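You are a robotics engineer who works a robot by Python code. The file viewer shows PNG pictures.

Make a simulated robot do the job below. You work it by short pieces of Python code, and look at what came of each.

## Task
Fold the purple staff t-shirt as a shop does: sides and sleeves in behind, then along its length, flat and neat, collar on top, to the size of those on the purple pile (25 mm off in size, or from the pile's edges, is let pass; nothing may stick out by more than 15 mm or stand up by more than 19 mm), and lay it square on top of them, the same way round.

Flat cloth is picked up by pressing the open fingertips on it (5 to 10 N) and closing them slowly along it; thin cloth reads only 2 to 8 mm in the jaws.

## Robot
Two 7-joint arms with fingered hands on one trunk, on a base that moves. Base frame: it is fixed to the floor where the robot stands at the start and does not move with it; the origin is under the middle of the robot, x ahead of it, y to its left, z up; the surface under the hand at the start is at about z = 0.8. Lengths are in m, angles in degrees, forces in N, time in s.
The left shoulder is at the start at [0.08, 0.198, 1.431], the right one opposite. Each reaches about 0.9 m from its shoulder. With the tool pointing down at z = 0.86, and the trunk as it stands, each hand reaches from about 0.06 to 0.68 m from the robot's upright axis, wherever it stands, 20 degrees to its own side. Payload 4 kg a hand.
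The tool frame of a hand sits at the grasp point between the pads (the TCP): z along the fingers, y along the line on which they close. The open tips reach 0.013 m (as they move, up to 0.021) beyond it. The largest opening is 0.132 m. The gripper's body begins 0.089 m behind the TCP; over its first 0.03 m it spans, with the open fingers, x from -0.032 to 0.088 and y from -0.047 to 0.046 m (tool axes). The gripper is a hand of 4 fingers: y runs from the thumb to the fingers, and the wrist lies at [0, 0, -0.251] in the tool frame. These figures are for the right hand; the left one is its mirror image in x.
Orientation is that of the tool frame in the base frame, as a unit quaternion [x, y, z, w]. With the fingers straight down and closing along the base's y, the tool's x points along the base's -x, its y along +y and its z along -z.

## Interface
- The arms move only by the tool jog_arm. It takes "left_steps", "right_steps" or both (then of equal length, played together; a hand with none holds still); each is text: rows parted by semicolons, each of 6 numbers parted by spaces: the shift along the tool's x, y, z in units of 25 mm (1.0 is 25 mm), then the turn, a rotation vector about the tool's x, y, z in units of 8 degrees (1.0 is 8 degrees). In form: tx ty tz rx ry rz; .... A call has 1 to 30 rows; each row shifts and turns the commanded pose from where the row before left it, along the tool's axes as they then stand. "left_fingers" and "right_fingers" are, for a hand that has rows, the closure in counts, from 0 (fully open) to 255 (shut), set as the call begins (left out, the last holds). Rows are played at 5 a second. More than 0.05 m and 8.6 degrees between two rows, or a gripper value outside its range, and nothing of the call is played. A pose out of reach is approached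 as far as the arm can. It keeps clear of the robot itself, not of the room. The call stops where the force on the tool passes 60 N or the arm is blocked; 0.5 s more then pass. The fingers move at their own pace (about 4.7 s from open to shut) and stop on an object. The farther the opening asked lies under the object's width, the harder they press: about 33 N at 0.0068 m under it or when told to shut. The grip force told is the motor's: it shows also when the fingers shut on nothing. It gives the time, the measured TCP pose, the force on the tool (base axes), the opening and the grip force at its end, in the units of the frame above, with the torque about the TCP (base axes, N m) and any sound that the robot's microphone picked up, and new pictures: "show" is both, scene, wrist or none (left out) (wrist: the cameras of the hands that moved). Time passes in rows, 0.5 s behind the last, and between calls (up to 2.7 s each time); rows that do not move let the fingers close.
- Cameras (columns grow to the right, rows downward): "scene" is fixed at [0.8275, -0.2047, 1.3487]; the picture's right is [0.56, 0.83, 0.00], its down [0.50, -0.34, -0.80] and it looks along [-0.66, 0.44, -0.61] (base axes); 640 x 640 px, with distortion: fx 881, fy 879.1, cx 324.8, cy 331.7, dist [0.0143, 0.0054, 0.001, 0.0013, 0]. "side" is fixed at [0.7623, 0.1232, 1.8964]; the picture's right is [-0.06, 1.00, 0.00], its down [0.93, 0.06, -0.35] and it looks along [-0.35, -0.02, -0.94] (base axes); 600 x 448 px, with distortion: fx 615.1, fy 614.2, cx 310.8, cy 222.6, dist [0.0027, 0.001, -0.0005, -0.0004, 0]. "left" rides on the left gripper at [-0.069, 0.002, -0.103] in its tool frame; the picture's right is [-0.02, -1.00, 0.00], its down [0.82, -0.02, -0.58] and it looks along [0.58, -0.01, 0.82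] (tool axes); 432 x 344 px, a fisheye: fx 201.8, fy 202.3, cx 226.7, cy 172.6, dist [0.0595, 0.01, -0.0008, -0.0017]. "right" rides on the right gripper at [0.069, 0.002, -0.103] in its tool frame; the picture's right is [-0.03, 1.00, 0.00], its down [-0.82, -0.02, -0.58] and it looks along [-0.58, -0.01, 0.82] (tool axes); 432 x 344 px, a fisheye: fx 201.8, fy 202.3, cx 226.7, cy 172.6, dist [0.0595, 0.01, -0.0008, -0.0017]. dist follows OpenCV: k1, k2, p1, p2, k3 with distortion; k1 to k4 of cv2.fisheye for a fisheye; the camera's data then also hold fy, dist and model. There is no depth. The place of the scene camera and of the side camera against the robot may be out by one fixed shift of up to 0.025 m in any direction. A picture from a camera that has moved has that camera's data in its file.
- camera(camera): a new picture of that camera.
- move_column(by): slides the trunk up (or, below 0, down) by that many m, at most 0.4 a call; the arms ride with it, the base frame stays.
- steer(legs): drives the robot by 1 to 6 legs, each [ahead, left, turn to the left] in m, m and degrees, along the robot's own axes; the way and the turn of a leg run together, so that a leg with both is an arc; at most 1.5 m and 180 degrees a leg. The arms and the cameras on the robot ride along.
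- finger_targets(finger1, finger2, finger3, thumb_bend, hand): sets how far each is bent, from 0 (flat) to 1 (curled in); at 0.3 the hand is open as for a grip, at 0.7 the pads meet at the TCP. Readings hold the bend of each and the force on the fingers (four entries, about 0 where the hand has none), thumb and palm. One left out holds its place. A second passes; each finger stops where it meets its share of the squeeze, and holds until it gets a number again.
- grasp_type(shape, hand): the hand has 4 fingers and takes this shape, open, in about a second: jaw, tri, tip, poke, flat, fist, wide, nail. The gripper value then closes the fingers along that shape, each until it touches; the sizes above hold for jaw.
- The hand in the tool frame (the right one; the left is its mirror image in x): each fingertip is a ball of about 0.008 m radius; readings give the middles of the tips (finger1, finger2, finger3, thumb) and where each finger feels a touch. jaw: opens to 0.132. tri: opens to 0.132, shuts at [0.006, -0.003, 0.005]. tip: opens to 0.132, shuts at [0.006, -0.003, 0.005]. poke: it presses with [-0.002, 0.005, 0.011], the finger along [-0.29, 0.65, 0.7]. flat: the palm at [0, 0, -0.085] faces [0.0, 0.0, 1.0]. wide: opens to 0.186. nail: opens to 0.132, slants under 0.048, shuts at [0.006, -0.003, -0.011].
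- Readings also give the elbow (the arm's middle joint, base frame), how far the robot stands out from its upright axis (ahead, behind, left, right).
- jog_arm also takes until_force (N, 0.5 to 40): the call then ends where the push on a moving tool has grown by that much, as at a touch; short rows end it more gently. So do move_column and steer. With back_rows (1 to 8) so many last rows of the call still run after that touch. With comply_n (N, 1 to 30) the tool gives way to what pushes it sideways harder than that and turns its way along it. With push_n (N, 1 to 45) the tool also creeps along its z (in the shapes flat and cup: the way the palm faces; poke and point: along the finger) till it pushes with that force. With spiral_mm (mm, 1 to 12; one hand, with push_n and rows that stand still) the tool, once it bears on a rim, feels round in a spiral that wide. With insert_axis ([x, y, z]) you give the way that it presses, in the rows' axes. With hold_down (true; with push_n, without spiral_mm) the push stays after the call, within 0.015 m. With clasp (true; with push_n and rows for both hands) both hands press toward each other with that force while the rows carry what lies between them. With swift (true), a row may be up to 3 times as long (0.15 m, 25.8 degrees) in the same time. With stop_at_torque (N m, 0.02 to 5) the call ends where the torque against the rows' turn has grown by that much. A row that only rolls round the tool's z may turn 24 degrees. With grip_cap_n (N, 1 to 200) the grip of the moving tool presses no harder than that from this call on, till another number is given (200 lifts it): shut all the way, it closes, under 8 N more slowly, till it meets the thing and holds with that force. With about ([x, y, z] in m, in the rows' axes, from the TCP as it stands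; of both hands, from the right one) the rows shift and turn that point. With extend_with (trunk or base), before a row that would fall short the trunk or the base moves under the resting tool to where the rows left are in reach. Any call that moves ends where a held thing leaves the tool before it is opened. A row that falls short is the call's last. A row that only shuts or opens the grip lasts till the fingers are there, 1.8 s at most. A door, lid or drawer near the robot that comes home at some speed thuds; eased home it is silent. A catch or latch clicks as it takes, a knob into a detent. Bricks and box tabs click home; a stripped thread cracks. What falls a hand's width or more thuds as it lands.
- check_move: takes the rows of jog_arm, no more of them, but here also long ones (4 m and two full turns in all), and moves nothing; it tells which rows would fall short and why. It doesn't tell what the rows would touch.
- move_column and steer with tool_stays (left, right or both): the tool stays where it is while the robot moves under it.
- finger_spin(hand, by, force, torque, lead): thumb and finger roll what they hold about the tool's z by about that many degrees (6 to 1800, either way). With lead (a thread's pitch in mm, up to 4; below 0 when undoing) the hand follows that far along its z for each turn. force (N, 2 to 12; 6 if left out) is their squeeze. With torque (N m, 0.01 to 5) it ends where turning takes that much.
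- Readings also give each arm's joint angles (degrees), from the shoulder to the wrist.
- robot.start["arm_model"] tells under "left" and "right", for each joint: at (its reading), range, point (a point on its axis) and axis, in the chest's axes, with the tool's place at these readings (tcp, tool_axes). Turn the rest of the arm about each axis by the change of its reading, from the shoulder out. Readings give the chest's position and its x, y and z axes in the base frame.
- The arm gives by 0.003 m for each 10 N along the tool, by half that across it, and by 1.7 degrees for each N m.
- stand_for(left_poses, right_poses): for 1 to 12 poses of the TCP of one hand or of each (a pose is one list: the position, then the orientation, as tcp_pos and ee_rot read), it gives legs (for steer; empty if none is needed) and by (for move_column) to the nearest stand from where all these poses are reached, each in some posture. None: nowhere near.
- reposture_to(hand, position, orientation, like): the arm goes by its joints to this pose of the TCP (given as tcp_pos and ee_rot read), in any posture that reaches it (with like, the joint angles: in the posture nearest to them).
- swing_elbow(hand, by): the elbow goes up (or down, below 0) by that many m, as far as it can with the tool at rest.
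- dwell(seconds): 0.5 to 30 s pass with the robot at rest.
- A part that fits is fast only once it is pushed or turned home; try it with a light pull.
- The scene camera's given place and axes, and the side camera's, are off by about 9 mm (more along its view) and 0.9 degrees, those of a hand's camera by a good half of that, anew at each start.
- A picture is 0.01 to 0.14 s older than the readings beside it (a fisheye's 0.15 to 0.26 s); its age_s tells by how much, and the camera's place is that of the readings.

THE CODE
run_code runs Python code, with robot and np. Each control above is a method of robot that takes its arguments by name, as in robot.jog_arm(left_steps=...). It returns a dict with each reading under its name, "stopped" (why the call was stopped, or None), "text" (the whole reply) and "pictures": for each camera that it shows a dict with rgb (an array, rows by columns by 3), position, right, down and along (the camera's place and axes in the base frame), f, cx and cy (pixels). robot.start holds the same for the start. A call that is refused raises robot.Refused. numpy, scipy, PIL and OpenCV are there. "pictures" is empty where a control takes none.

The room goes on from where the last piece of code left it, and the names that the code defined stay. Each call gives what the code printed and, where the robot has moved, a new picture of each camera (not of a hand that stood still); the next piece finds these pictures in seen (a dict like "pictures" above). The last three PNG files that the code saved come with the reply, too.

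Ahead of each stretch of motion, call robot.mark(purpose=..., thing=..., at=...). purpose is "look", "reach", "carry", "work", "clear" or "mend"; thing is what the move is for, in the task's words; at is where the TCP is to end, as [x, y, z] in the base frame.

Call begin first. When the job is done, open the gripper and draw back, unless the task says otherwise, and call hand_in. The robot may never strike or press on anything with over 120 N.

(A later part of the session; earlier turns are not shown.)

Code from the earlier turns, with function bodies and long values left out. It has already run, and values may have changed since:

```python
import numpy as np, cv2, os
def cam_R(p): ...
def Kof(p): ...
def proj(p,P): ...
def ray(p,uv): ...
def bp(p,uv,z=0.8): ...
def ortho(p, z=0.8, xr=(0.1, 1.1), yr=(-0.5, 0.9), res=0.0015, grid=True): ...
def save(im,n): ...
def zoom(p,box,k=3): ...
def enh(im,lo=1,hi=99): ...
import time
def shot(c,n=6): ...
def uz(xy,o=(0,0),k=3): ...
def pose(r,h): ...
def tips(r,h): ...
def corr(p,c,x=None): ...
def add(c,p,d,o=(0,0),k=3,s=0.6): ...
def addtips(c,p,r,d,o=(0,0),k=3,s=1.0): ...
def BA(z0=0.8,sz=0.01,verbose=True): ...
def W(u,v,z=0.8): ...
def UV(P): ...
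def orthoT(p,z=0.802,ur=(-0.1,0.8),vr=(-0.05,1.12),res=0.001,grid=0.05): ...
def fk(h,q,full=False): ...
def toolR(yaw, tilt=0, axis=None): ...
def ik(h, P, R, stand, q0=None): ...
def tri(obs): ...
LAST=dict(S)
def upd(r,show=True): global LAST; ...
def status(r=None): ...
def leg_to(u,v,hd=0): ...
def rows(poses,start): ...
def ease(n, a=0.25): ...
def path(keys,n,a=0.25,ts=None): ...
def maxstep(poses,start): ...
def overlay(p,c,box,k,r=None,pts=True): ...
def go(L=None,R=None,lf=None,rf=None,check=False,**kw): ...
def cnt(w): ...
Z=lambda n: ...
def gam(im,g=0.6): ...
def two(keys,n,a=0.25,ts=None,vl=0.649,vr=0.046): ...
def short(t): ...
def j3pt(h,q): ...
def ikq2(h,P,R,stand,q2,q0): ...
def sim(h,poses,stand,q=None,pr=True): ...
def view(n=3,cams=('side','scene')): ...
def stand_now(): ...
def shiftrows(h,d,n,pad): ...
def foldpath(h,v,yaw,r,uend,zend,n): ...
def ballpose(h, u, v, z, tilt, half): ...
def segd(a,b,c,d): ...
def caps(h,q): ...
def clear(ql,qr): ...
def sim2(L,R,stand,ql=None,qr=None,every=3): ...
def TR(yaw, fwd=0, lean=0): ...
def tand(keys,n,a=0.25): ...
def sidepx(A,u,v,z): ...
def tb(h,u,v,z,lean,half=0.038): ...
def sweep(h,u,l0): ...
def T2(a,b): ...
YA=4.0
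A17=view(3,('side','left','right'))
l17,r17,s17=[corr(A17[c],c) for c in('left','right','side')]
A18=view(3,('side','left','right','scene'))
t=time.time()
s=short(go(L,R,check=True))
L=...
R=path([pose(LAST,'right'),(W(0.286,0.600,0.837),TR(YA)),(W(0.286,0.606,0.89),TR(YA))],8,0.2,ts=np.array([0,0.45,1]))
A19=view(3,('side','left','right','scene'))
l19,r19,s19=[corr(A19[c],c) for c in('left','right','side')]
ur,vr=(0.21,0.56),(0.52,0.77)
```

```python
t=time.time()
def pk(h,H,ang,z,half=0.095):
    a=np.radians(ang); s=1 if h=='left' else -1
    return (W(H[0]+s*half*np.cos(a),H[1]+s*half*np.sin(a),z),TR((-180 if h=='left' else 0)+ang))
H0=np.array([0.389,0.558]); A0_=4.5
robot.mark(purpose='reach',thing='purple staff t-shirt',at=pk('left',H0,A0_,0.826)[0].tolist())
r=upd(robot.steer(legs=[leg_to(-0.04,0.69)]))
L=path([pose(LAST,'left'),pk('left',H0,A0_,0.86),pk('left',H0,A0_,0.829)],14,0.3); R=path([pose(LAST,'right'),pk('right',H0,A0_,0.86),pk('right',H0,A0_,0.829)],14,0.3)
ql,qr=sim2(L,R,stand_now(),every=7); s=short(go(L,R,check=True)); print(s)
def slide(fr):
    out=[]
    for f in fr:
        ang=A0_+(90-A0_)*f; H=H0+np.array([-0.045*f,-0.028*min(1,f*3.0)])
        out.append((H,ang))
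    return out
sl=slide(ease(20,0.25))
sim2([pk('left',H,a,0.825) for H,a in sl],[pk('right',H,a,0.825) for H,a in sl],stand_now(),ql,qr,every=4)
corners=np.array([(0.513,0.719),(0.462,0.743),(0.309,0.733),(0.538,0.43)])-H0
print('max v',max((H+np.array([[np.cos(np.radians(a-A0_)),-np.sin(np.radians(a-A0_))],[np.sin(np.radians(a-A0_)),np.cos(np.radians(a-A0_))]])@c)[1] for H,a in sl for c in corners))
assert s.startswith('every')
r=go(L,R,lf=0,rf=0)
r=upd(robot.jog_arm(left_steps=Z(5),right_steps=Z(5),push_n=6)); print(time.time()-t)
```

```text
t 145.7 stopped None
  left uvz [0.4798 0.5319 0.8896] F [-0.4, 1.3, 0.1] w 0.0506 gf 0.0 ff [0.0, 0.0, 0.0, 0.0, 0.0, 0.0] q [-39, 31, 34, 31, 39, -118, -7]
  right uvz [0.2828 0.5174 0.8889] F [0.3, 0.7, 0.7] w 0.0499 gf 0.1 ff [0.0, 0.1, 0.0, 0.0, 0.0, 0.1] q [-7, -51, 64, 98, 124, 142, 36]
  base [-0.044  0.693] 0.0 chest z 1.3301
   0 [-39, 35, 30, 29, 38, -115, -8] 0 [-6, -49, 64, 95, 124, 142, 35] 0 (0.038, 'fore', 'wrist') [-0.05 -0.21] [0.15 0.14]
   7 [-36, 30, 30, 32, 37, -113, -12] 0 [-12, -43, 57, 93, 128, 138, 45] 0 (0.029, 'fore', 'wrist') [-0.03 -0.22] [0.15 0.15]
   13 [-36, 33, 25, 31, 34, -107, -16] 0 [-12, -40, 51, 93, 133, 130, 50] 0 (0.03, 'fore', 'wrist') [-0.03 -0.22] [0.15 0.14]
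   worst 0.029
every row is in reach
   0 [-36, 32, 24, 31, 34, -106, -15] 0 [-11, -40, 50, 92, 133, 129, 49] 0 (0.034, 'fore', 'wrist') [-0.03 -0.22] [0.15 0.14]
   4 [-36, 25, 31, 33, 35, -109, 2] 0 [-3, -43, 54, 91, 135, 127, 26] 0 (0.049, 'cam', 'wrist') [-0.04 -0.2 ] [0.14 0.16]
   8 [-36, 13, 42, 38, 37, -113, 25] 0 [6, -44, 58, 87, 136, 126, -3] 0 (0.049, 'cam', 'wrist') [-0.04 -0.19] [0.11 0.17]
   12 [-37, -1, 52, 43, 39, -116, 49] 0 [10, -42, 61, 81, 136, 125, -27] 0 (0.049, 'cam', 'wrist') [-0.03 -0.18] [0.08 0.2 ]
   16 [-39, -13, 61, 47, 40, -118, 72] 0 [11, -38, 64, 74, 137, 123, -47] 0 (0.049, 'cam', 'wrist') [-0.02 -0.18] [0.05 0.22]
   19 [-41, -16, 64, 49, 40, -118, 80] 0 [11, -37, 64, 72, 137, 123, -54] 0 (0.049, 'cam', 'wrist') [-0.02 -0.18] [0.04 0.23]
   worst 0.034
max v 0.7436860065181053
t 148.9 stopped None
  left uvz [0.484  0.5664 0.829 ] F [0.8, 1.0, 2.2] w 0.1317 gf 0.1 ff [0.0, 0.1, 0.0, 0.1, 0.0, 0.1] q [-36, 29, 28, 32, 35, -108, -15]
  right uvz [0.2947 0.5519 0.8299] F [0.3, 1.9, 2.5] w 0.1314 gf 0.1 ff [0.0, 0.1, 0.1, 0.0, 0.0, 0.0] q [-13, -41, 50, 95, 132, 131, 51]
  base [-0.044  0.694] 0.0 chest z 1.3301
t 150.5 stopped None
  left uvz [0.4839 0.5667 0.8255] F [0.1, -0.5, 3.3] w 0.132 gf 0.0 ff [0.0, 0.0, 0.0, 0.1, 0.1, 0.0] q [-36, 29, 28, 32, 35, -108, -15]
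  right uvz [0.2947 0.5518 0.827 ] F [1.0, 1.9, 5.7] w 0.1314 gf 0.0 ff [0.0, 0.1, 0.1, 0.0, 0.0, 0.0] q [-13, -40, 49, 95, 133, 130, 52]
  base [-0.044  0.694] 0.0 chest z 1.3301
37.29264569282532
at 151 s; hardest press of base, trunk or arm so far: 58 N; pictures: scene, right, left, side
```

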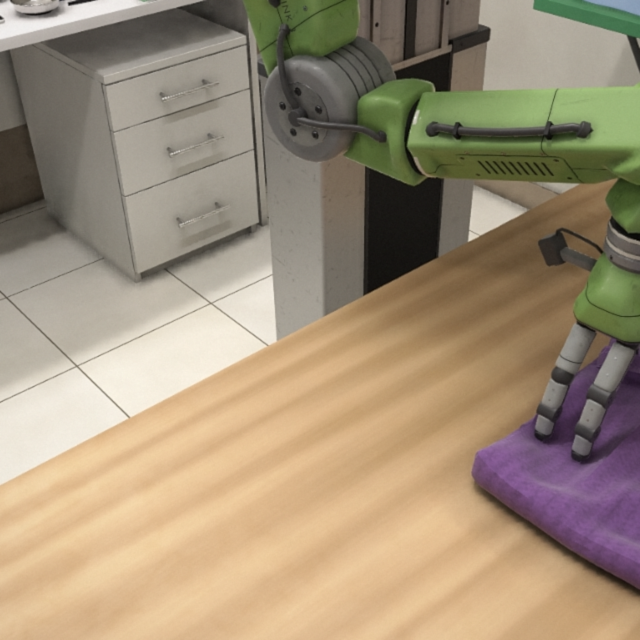

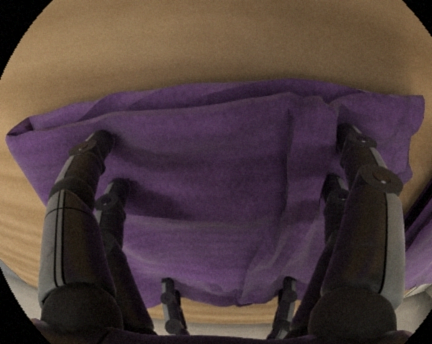

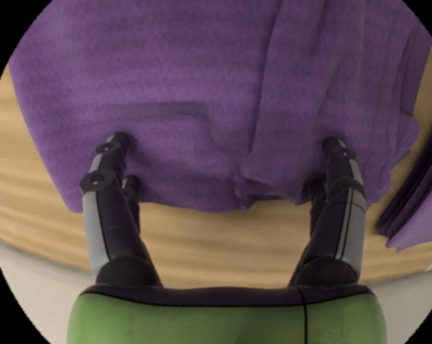

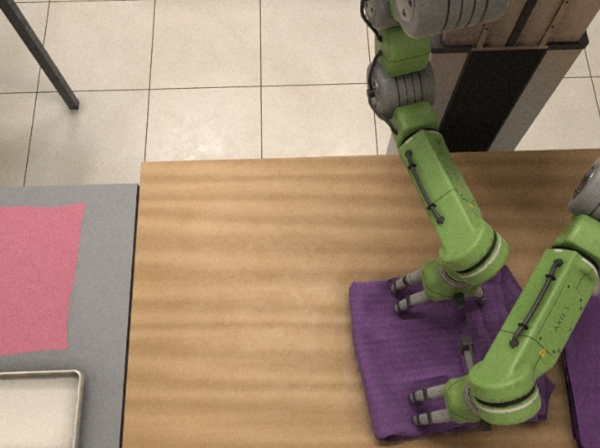

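```python
t=time.time()
def slideposes(fr):
    zl,zr=LAST['left_tcp_pos'][2],LAST['right_tcp_pos'][2]; sl=slide(fr)
    return [pk('left',H,a,zl) for H,a in sl],[pk('right',H,a,zr) for H,a in sl]
robot.mark(purpose='carry',thing='purple staff t-shirt',at=W(0.093,0.625,0.825).tolist())
L,R=slideposes(np.r_[0,0,0,0.30*ease(8,0.35)])
r=go(L,R,push_n=7); print(time.time()-t)
A20=view(2,('side',))
save(gam(orthoT(corr(A20['side'],'side'),z=0.81,ur=(0.15,0.57),vr=(0.3,0.8),res=0.0005),0.7),'b.png')
```

```text
t 153.3 stopped None
  left uvz [0.4584 0.5798 0.8218] F [0.8, -0.5, 5.0] w 0.131 gf 0.0 ff [0.0, 0.0, 0.0, 0.0, 0.0, 0.0] q [-37, 18, 38, 35, 35, -110, 12]
  right uvz [0.2927 0.4859 0.8215] F [0.1, 4.1, 6.2] w 0.1318 gf 0.1 ff [0.0, 0.1, 0.0, 0.0, 0.0, 0.1] q [2, -44, 53, 92, 136, 126, 14]
  base [-0.044  0.694] 0.0 chest z 1.3302
47.1324667930603
at 154 s; hardest press of base, trunk or arm so far: 58 N; pictures: scene, right, left, side, b.png
```

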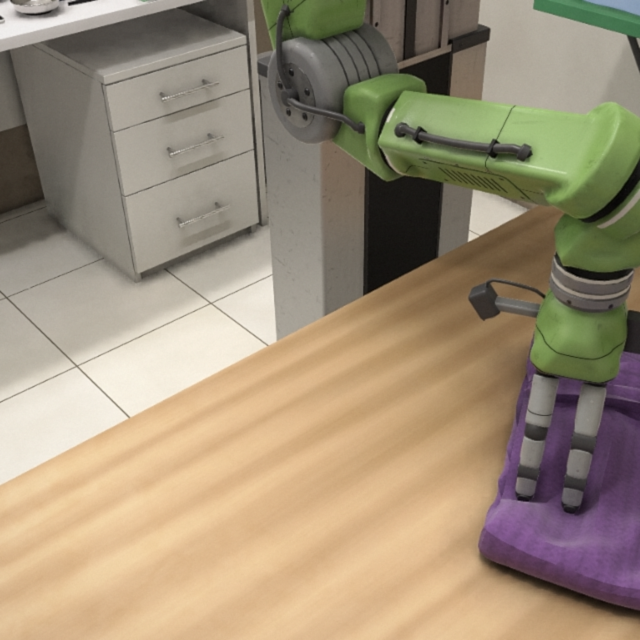

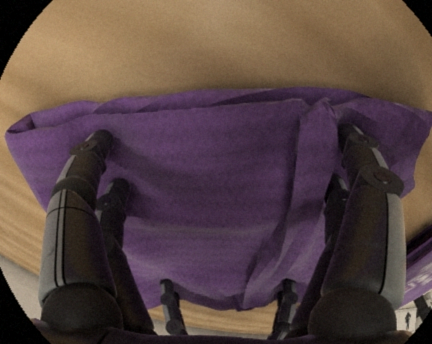

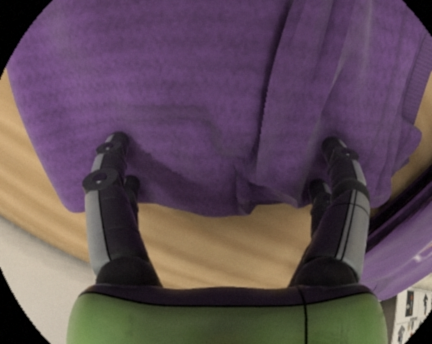

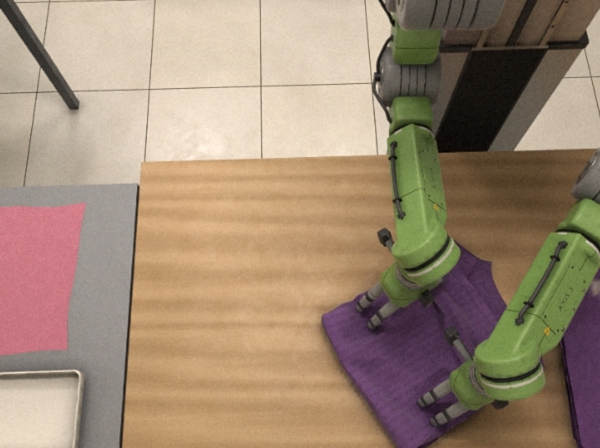

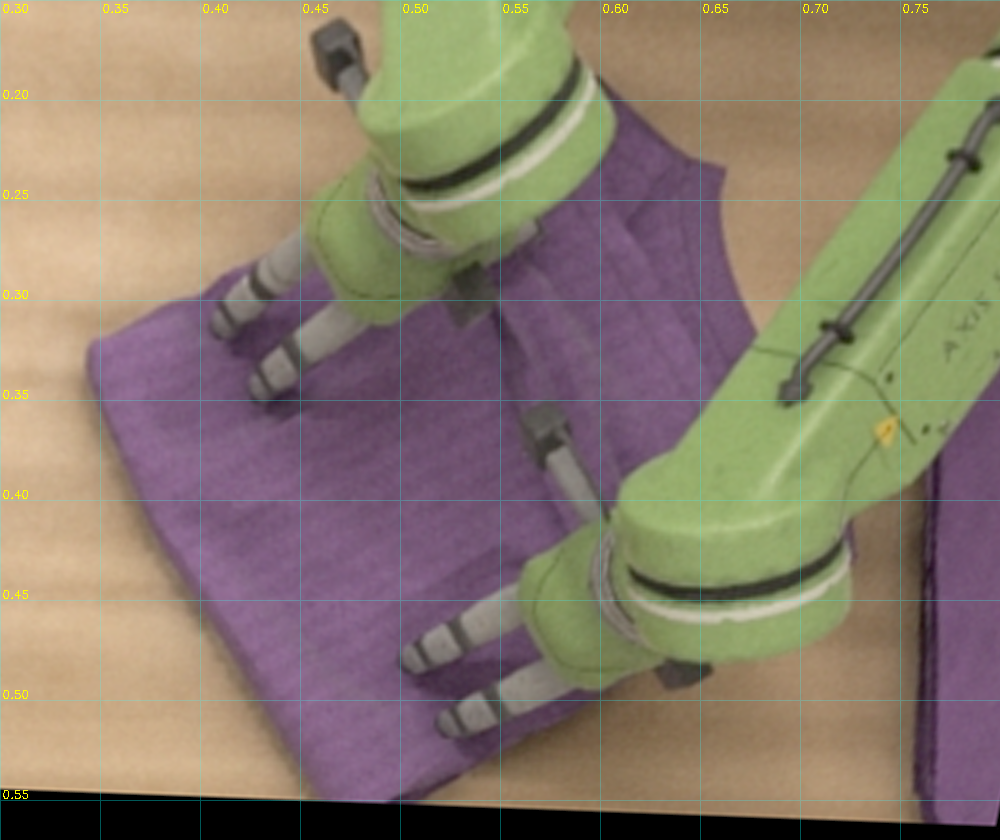

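```python
t=time.time()
L,R=slideposes(0.30+0.70*ease(14,0.3)); print(maxstep(L,pose(LAST,'left')))
s=short(go(L,R,check=True)); print(s); assert s.startswith('every')
r=go(L,R,push_n=6); print(j3pt('right',LAST['right_joint angles']),time.time()-t)
A21=view(2,('side',))
save(gam(orthoT(corr(A21['side'],'side'),z=0.81,ur=(0.1,0.57),vr=(0.3,0.8),res=0.0005),0.7),'b.png')
```

```text
(np.float64(0.011783364265923421), np.float64(5.436202422145342))
every row is in reach
t 155.8 stopped stopped in row 8 (right hand): the arm was blocked (upper arm on the robot's body); the commanded pose is now the measured one
  left uvz [0.4171 0.6074 0.8235] F [1.8, 1.5, 3.1] w 0.132 gf 0.0 ff [0.1, 0.0, 0.0, 0.0, 0.0, 0.1] q [-37, 1, 52, 41, 38, -115, 40]
  right uvz [0.3082 0.4538 0.8224] F [-0.6, 1.3, 3.0] w 0.131 gf 0.0 ff [0.0, 0.0, 0.0, 0.0, 0.0, 0.0] q [9, -43, 58, 86, 136, 125, -18]
  base [-0.044  0.694] 0.0 chest z 1.33
[-0.03472562 -0.18070127 -0.12240261] 38.8334538936615
at 156 s; hardest press of base, trunk or arm so far: 58 N; pictures: scene, right, left, side, b.png
```

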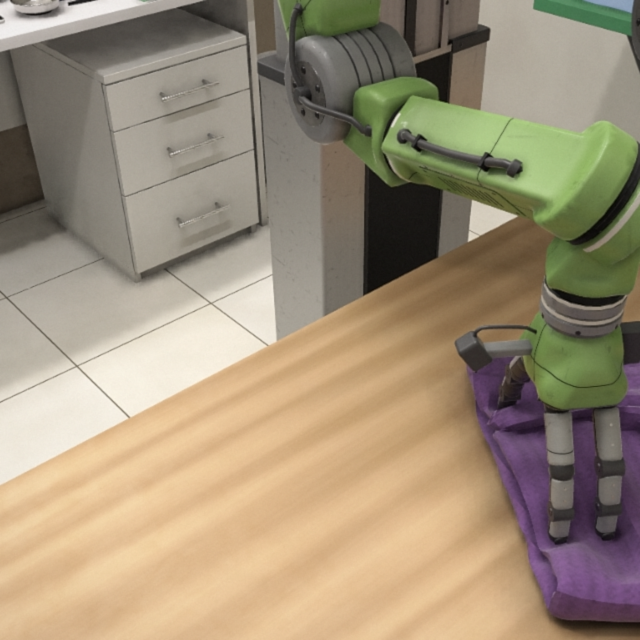

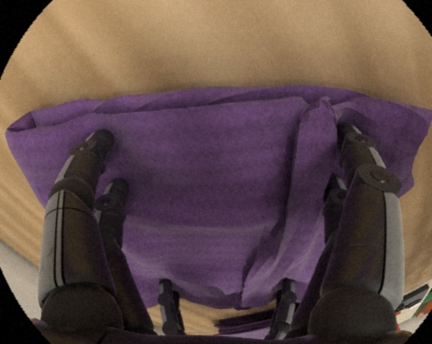

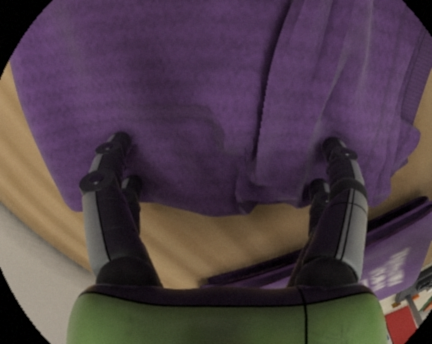

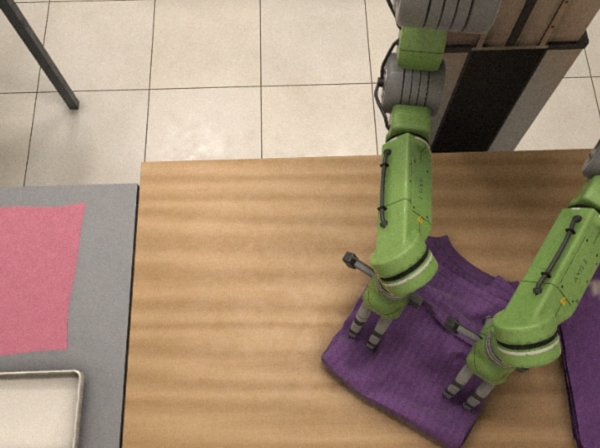

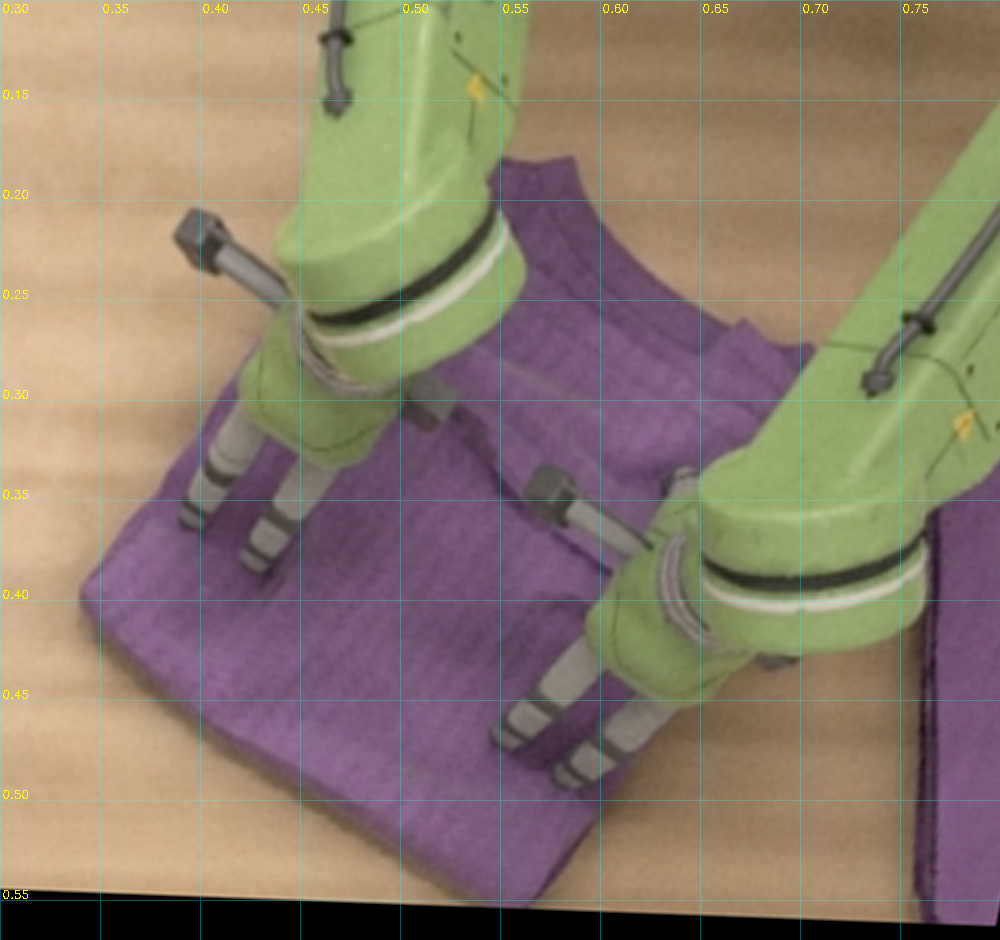

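```python
t=time.time()
print([l for l in r['text'].split('\n') if 'lean' in l or 'stops' in l or 'hardest' in l])
def trunkgap(h,q):
    p=j3pt(h,q); a=np.radians(q[0]); x=p[0]+0.058*np.sin(a)-0.055*np.cos(a); y=abs(p[1])-0.058*np.cos(a)-0.055*np.sin(a)
    # distance of the upper-arm drum's rim from the line through the two touches, and from the trunk's side
    return round(float(max(((x+0.052)*0.039+(y-0.076)*0.028)/0.048,y-0.125)),3)
_s2=sim2
def sim2(L,R,stand,ql=None,qr=None,every=3):
    ql=np.array(LAST['left_joint angles'] if ql is None else ql,float); qr=np.array(LAST['right_joint angles'] if qr is None else qr,float)
    worst=1;wt=1
    for i,(a,b) in enumerate(zip(L,R)):
        ql,e1,f1=ik('left',a[0],a[1],stand,ql); qr,e2,f2=ik('right',b[0],b[1],stand,qr); c=clear(ql,qr); worst=min(worst,c[0]); g=(trunkgap('left',ql),trunkgap('right',qr)); wt=min(wt,*g)
        if i%every==0 or i==len(L)-1 or max(e1,e2)>2: print('  ',i,ql.round().astype(int).tolist(),round(e1),qr.round().astype(int).tolist(),round(e2),c,g)
    print('   worst arms',worst,'trunk',wt); return ql,qr
ql=qr=None
for f in(0,0.25,0.5,1): ql,qr=sim2([pose(LAST,'left')],[pose(LAST,'right')],(-0.044-0.176*f,0.694-0.164*f,0,1.33),ql,qr)
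pl,pr=UV(LAST['left_tcp_pos']),UV(LAST['right_tcp_pos']); Hn=(pl+pr)[:2]/2; an=np.degrees(np.arctan2(*(pl-pr)[1::-1])); print(Hn,an)
def slide2(fr,Hend):
    return [(Hn+(np.array(Hend)-Hn)*f,an+(90-an)*min(1,f*1.6)) for f in fr]
sl=slide2(ease(8),(0.118,0.53))
sim2([pk('left',H,a,0.822) for H,a in sl],[pk('right',H,a,0.822) for H,a in sl],(-0.22,0.53,0,1.33),ql,qr,2)
```

```text
['the right upper arm leant on something, up to 56 N', 'hardest press of base, trunk or arm so far: 58 N', 'stops so far: 2']
   0 [-37, 4, 50, 39, 38, -114, 39] 0 [9, -41, 58, 84, 136, 125, -19] 0 (0.048, 'cam', 'wrist') (0.108, 0.003)
   worst arms 0.048 trunk 0.003
   0 [-30, 8, 47, 38, 37, -113, 32] 0 [0, -32, 56, 78, 135, 127, -11] 0 (0.048, 'cam', 'wrist') (0.112, 0.026)
   worst arms 0.048 trunk 0.026
   0 [-23, 16, 41, 34, 36, -110, 24] 0 [-6, -21, 52, 70, 135, 127, -4] 0 (0.048, 'cam', 'wrist') (0.122, 0.052)
   worst arms 0.048 trunk 0.052
   0 [-12, 40, 19, 24, 31, -100, 8] 0 [-15, 5, 40, 53, 139, 121, 8] 0 (0.048, 'cam', 'wrist') (0.17, 0.107)
   worst arms 0.048 trunk 0.107
[0.36265271 0.53063126] 54.67594151991819
   0 [-12, 31, 27, 28, 33, -104, 13] 0 [-15, 2, 42, 55, 138, 122, 5] 0 (0.049, 'cam', 'wrist') (0.156, 0.101)
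   2 [-13, -1, 51, 45, 39, -117, 37] 0 [-15, -11, 49, 62, 136, 124, -13] 0 (0.049, 'cam', 'wrist') (0.096, 0.078)
   4 [-16, -27, 64, 61, 42, -121, 58] 0 [-17, -23, 55, 69, 136, 126, -28] 0 (0.049, 'cam', 'wrist') (0.054, 0.058)
   6 [-20, -43, 67, 74, 41, -121, 62] 0 [-21, -38, 57, 82, 135, 126, -24] 0 (0.049, 'cam', 'wrist') (0.077, 0.074)
   7 [-22, -47, 67, 77, 41, -120, 63] 0 [-22, -41, 57, 85, 136, 126, -23] 0 (0.049, 'cam', 'wrist') (0.083, 0.08)
   worst arms 0.049 trunk 0.054
at 156 s; hardest press of base, trunk or arm so far: 58 N; pictures: none, as the robot has not moved
```

```python
t=time.time()
robot.mark(purpose='mend',thing='purple staff t-shirt',at=LAST['left_tcp_pos'])
r=upd(robot.steer(legs=[leg_to(-0.22,0.53)],tool_stays='both')); print([l for l in r['text'].split('\n') if 'lean' in l],time.time()-t)
assert r['stopped'] is None
pl,pr=UV(LAST['left_tcp_pos']),UV(LAST['right_tcp_pos']); Hn=(pl+pr)[:2]/2; an=np.degrees(np.arctan2(*(pl-pr)[1::-1])); print(Hn,an)
sl=slide2(np.r_[0,0,0,ease(20,0.25)],(0.120,0.53))
L=[pk('left',H,a,pl[2]) for H,a in sl]; R=[pk('right',H,a,pr[2]) for H,a in sl]
s=short(go(L,R,check=True)); print(s); assert s.startswith('every')
robot.mark(purpose='carry',thing='purple staff t-shirt',at=L[-1][0].tolist())
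r=go(L,R,push_n=6); print(time.time()-t)
A22=view(3,('side','scene','left','right'))
save(gam(orthoT(corr(A22['side'],'side'),z=0.81,ur=(-0.12,0.36),vr=(0.3,0.8),res=0.0005),0.7),'b.png')
save(np.hstack([gam(zoom(A22['left'],(232,0,432,300),4),0.7),gam(zoom(A22['right'],(232,44,432,344),4),0.7)]),'a.png')
```

```text
t 162.2 stopped None
  left uvz [0.4153 0.6085 0.8228] F [1.2, -0.6, 3.7] w 0.1316 gf 0.1 ff [0.0, 0.0, 0.0, 0.0, 0.1, 0.0] q [-12, 35, 25, 24, 32, -102, 9]
  right uvz [0.3069 0.4537 0.8225] F [0.7, -0.9, 2.6] w 0.131 gf 0.0 ff [0.0, 0.0, 0.0, 0.0, 0.0, 0.0] q [-16, 3, 41, 55, 138, 122, 8]
  base [-0.22   0.525] 0.1 chest z 1.3302
['the right upper arm leant on something, up to 18 N'] 87.14829397201538
[0.36109202 0.53109414] 55.01301376520183
every row is in reach
t 167.5 stopped None
  left uvz [0.1209 0.6256 0.8218] F [3.7, 0.9, 4.6] w 0.1313 gf 0.1 ff [0.0, 0.1, 0.0, 0.0, 0.1, 0.0] q [-21, -52, 76, 71, 38, -115, 59]
  right uvz [0.1205 0.4353 0.8217] F [4.0, 1.7, 5.8] w 0.1318 gf 0.1 ff [0.0, 0.0, 0.0, 0.0, 0.0, 0.1] q [-23, -41, 56, 86, 136, 126, -22]
  base [-0.22   0.525] 0.1 chest z 1.3302
168.5659055709839
at 168 s; hardest press of base, trunk or arm so far: 58 N; pictures: scene, right, left, side, b.png, a.png
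```

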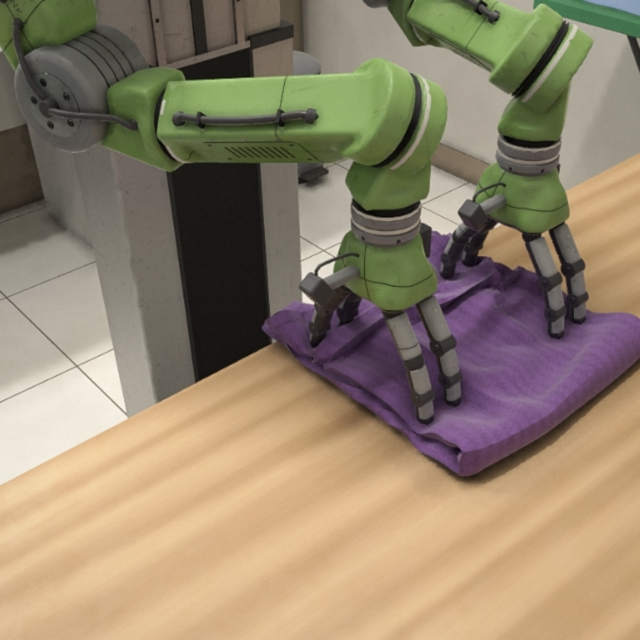

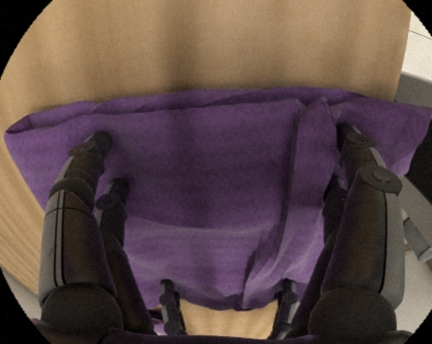

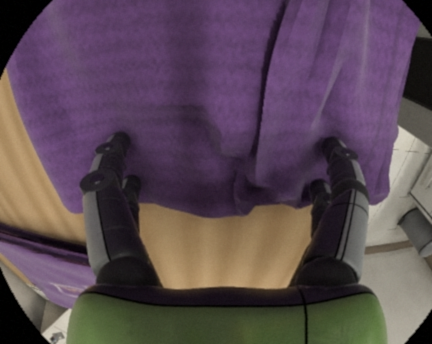

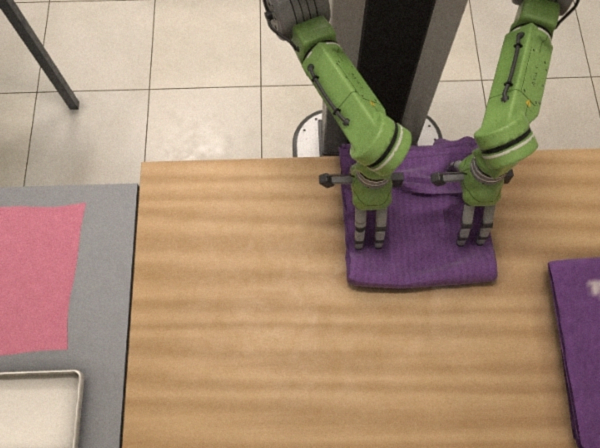

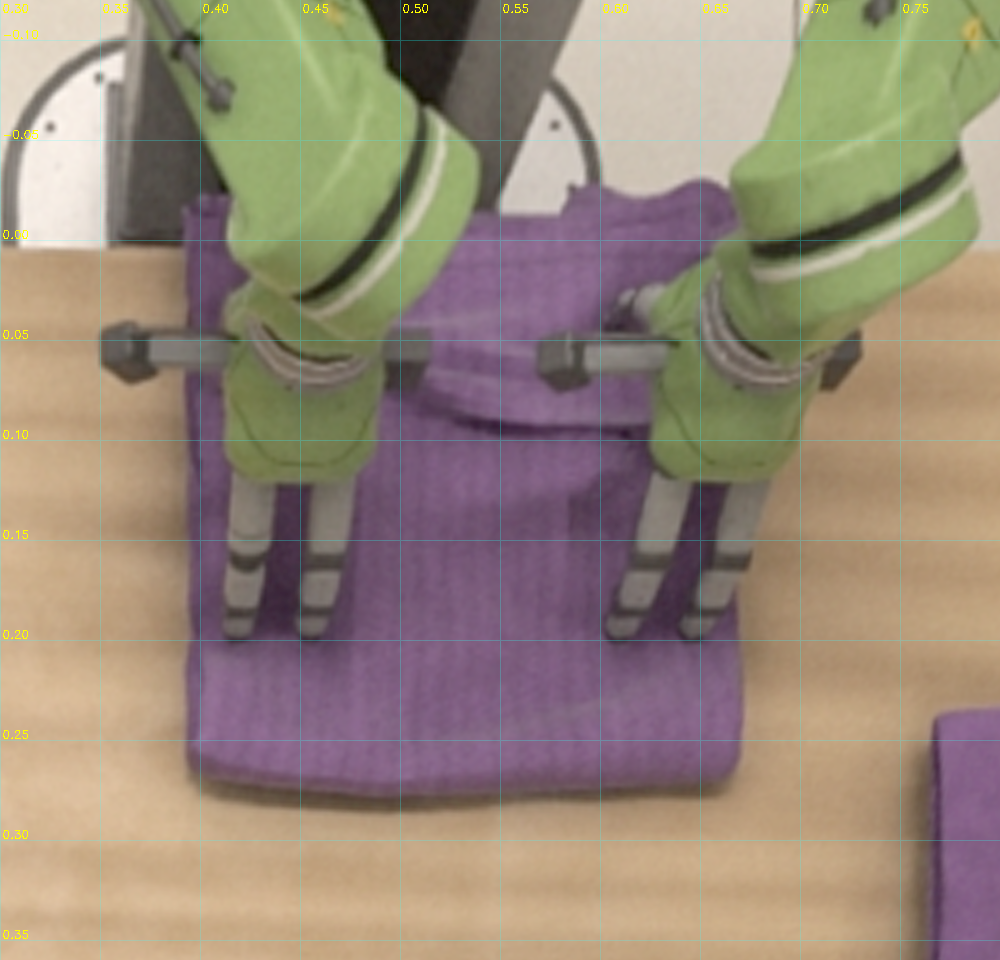

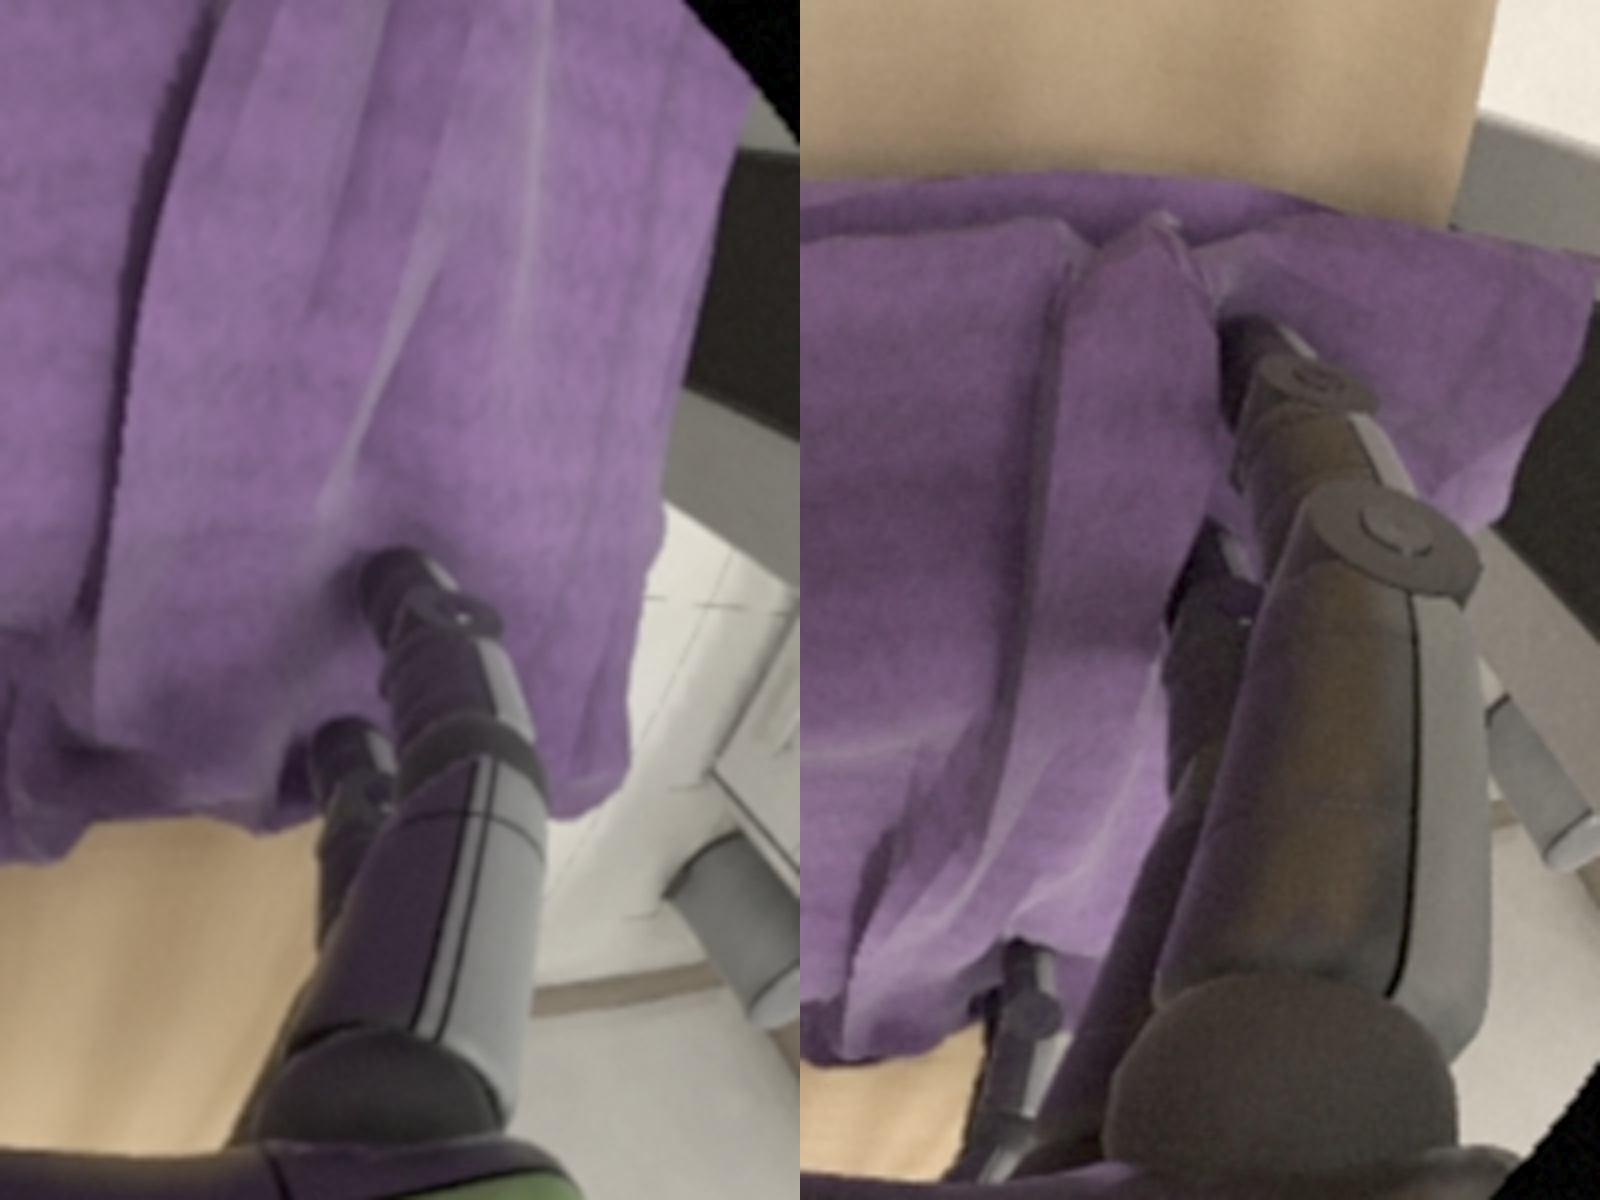

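```python
VC=0.5315; HW=0.108
def hp(u,z,pitch,vc=None,hw=None,dl=0):
    vc=VC if vc is None else vc; hw=HW if hw is None else hw
    return (W(u+dl,vc+hw,z),TR(-90,pitch-90)),(W(u,vc-hw,z),TR(90,pitch-90))
def hpath(keys,n,a=0.25,start=None,**k):
    s=start or (pose(LAST,'left'),pose(LAST,'right')); ks=[hp(*x,**k) for x in keys]
    return path([s[0]]+[x[0] for x in ks],n,a),path([s[1]]+[x[1] for x in ks],n,a)
t=time.time()
for cz in(1.33,1.15,1.03):
    print('chest',cz)
    st=(-0.60,0.53,0,1.33)
    L,R=hpath([(-0.12,0.86,45)],5,start=hp(-0.28,0.88,90)); ql,qr=sim2(L,R,st,every=9)
    for c in np.linspace(1.33,cz,3)[1:]: ql,qr=sim2(L[-1:],R[-1:],(-0.6,0.53,0,c),ql,qr) if c==cz else (ik('left',*L[-1],(-0.6,0.53,0,c),ql)[0],ik('right',*R[-1],(-0.6,0.53,0,c),qr)[0])
    L,R=hpath([(-0.08,0.815,15),(-0.02,0.805,10)],6,start=hp(-0.12,0.86,45)); ql,qr=sim2(L,R,(-0.6,0.53,0,cz),ql,qr,every=2)
print(time.time()-t)
```

```text
chest 1.33
   0 [-20, -60, 80, 81, 38, -118, 60] 0 [-21, -48, 63, 94, 131, 129, -26] 0 (0.075, 'cam', 'wrist') (0.088, 0.084)
   4 [-21, -48, 55, 86, -3, -61, 44] 0 [-22, -38, 38, 98, 143, 67, 8] 0 (0.075, 'cam', 'wrist') (0.084, 0.079)
   worst arms 0.075 trunk 0.079
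   0 [-21, -48, 55, 86, -3, -61, 44] 0 [-22, -38, 38, 98, 143, 67, 8] 0 (0.075, 'cam', 'wrist') (0.084, 0.079)
   worst arms 0.075 trunk 0.079
   0 [-21, -48, 55, 86, -3, -61, 44] 0 [-22, -38, 38, 98, 143, 67, 8] 0 (0.075, 'cam', 'wrist') (0.084, 0.079)
   worst arms 0.075 trunk 0.079
   0 [-22, -46, 50, 85, -12, -50, 47] 0 [-23, -37, 33, 97, 141, 55, 18] 0 (0.075, 'cam', 'wrist') (0.086, 0.081)
   2 [-24, -24, 14, 83, -86, -27, 106] 0 [-25, -20, 6, 88, 83, 28, 90] 0 (0.075, 'cam', 'wrist') (0.069, 0.071)
   4 [-20, -12, 5, 76, -107, -25, 126] 0 [-21, -9, -1, 79, 62, 25, 111] 0 (0.075, 'cam', 'wrist') (0.079, 0.085)
   5 [-19, -8, 4, 73, -113, -25, 131] 0 [-20, -6, -2, 76, 56, 25, 116] 0 (0.075, 'cam', 'wrist') (0.084, 0.089)
   worst arms 0.075 trunk 0.069
chest 1.15
   0 [-20, -60, 80, 81, 38, -118, 60] 0 [-21, -48, 63, 94, 131, 129, -26] 0 (0.075, 'cam', 'wrist') (0.088, 0.084)
   4 [-21, -48, 55, 86, -3, -61, 44] 0 [-22, -38, 38, 98, 143, 67, 8] 0 (0.075, 'cam', 'wrist') (0.084, 0.079)
   worst arms 0.075 trunk 0.079
   0 [-21, -56, 78, 98, 12, -93, 47] 0 [-22, -44, 64, 106, 133, 101, -14] 0 (0.075, 'cam', 'wrist') (0.089, 0.084)
   worst arms 0.075 trunk 0.084
   0 [-22, -56, 72, 101, 5, -81, 45] 0 [-23, -45, 57, 110, 135, 89, -6] 0 (0.075, 'cam', 'wrist') (0.093, 0.088)
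   2 [-24, -48, 47, 100, -35, -39, 56] 0 [-25, -40, 34, 108, 126, 43, 32] 0 (0.075, 'cam', 'wrist') (0.092, 0.088)
   4 [-20, -37, 43, 92, -40, -31, 57] 0 [-21, -30, 30, 100, 126, 34, 37] 0 (0.075, 'cam', 'wrist') (0.071, 0.068)
   5 [-19, -35, 42, 89, -42, -29, 57] 0 [-20, -28, 30, 98, 126, 32, 38] 0 (0.075, 'cam', 'wrist') (0.067, 0.064)
   worst arms 0.075 trunk 0.064
chest 1.03
   0 [-20, -60, 80, 81, 38, -118, 60] 0 [-21, -48, 63, 94, 131, 129, -26] 0 (0.075, 'cam', 'wrist') (0.088, 0.084)
   4 [-21, -48, 55, 86, -3, -61, 44] 0 [-22, -38, 38, 98, 143, 67, 8] 0 (0.075, 'cam', 'wrist') (0.084, 0.079)
   worst arms 0.075 trunk 0.079
   0 [-21, -50, 95, 95, 25, -119, 54] 0 [-22, -47, 92, 96, 123, 122, -28] 0 (0.075, 'cam', 'wrist') (0.086, 0.086)
   worst arms 0.075 trunk 0.086
   0 [-22, -51, 86, 102, 17, -107, 49] 0 [-23, -47, 82, 104, 126, 110, -21] 0 (0.075, 'cam', 'wrist') (0.089, 0.09)
   2 [-24, -50, 58, 111, -15, -58, 43] 0 [-25, -45, 54, 113, 133, 61, 10] 0 (0.075, 'cam', 'wrist') (0.093, 0.093)
   4 [-20, -41, 55, 102, -17, -49, 40] 0 [-21, -37, 50, 105, 136, 51, 13] 0 (0.075, 'cam', 'wrist') (0.074, 0.074)
   5 [-19, -38, 55, 99, -17, -47, 39] 0 [-20, -35, 49, 103, 137, 49, 14] 0 (0.075, 'cam', 'wrist') (0.069, 0.069)
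   worst arms 0.075 trunk 0.069
1.8324995040893555
at 168 s; hardest press of base, trunk or arm so far: 58 N; pictures: none, as the robot has not moved
```

```python
t=time.time()
zl,zr=LAST['left_tcp_pos'][2],LAST['right_tcp_pos'][2]
sl=[(np.array([0.1205-0.023*f,0.5305]),90) for f in ease(4,0.4)]
L=[pk('left',H,a,zl) for H,a in sl]; R=[pk('right',H,a,zr) for H,a in sl]
sim2(L[-1:],R[-1:],stand_now())
robot.mark(purpose='carry',thing='purple staff t-shirt',at=L[-1][0].tolist())
r=go(L,R,push_n=6); assert r['stopped'] is None
robot.mark(purpose='clear',thing='purple staff t-shirt',at=pk('left',(0.0975,0.5305),90,0.875)[0].tolist())
L=path([pose(LAST,'left'),pk('left',(0.0975,0.5305),90,0.875)],4,0.4); R=path([pose(LAST,'right'),pk('right',(0.0975,0.5305),90,0.875)],4,0.4)
sim2(L[-1:],R[-1:],stand_now())
r=go(L,R); assert r['stopped'] is None
robot.mark(purpose='reach',thing='purple staff t-shirt',at=W(-0.016,VC+HW,0.805).tolist())
r=upd(robot.steer(legs=[leg_to(-0.58,0.53)])); print(time.time()-t)
A23=view(3,('side','scene'))
save(gam(orthoT(corr(A23['side'],'side'),z=0.805,ur=(-0.12,0.32),vr=(0.33,0.73),res=0.0004),0.7),'a.png')
save(gam(zoom(A23['scene'],(200,200,640,500),3),0.75),'b.png')
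```

```text
0 [-22, -56, 76, 74, 38, -114, 60] 0 [-24, -44, 56, 89, 136, 126, -20] 0 (0.049, 'cam', 'wrist') (0.092, 0.09)
   worst arms 0.049 trunk 0.09
t 169.1 stopped None
  left uvz [0.0973 0.6252 0.8212] F [4.8, 2.1, 6.7] w 0.131 gf 0.0 ff [0.0, 0.0, 0.0, 0.0, 0.0, 0.0] q [-23, -58, 76, 74, 38, -114, 60]
  right uvz [0.0979 0.4356 0.8215] F [2.7, 2.0, 5.2] w 0.1317 gf 0.0 ff [0.1, 0.0, 0.0, 0.1, 0.0, 0.1] q [-25, -44, 55, 90, 136, 125, -19]
  base [-0.22   0.525] 0.1 chest z 1.3303
   0 [-22, -62, 85, 76, 43, -124, 65] 0 [-24, -49, 67, 89, 129, 136, -27] 0 (0.049, 'cam', 'wrist') (0.095, 0.095)
   worst arms 0.049 trunk 0.095
t 171.1 stopped None
  left uvz [0.0968 0.6246 0.8715] F [0.0, 1.3, 0.1] w 0.1316 gf 0.0 ff [0.1, 0.1, 0.1, 0.1, 0.0, 0.0] q [-23, -54, 72, 86, 47, -130, 70]
  right uvz [0.0966 0.4347 0.8729] F [-0.2, 1.4, -1.7] w 0.132 gf 0.1 ff [0.0, 0.0, 0.0, 0.0, 0.0, 0.0] q [-25, -48, 63, 92, 128, 137, -27]
  base [-0.22   0.525] 0.1 chest z 1.3341
t 173.7 stopped None
  left uvz [-0.2565  0.6294  0.8708] F [-1.3, -0.1, 0.3] w 0.1316 gf 0.1 ff [0.0, 0.0, 0.0, 0.0, 0.0, 0.1] q [-23, -55, 72, 86, 47, -130, 70]
  right uvz [-0.2571  0.4393  0.872 ] F [-0.6, 0.3, 0.6] w 0.132 gf 0.0 ff [0.1, 0.0, 0.0, 0.1, 0.0, 0.0] q [-25, -48, 63, 92, 128, 137, -27]
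  base [-0.572  0.531] 0.3 chest z 1.3341
46.04286742210388
at 174 s; hardest press of base, trunk or arm so far: 58 N; pictures: scene, right, left, side, a.png, b.png
```

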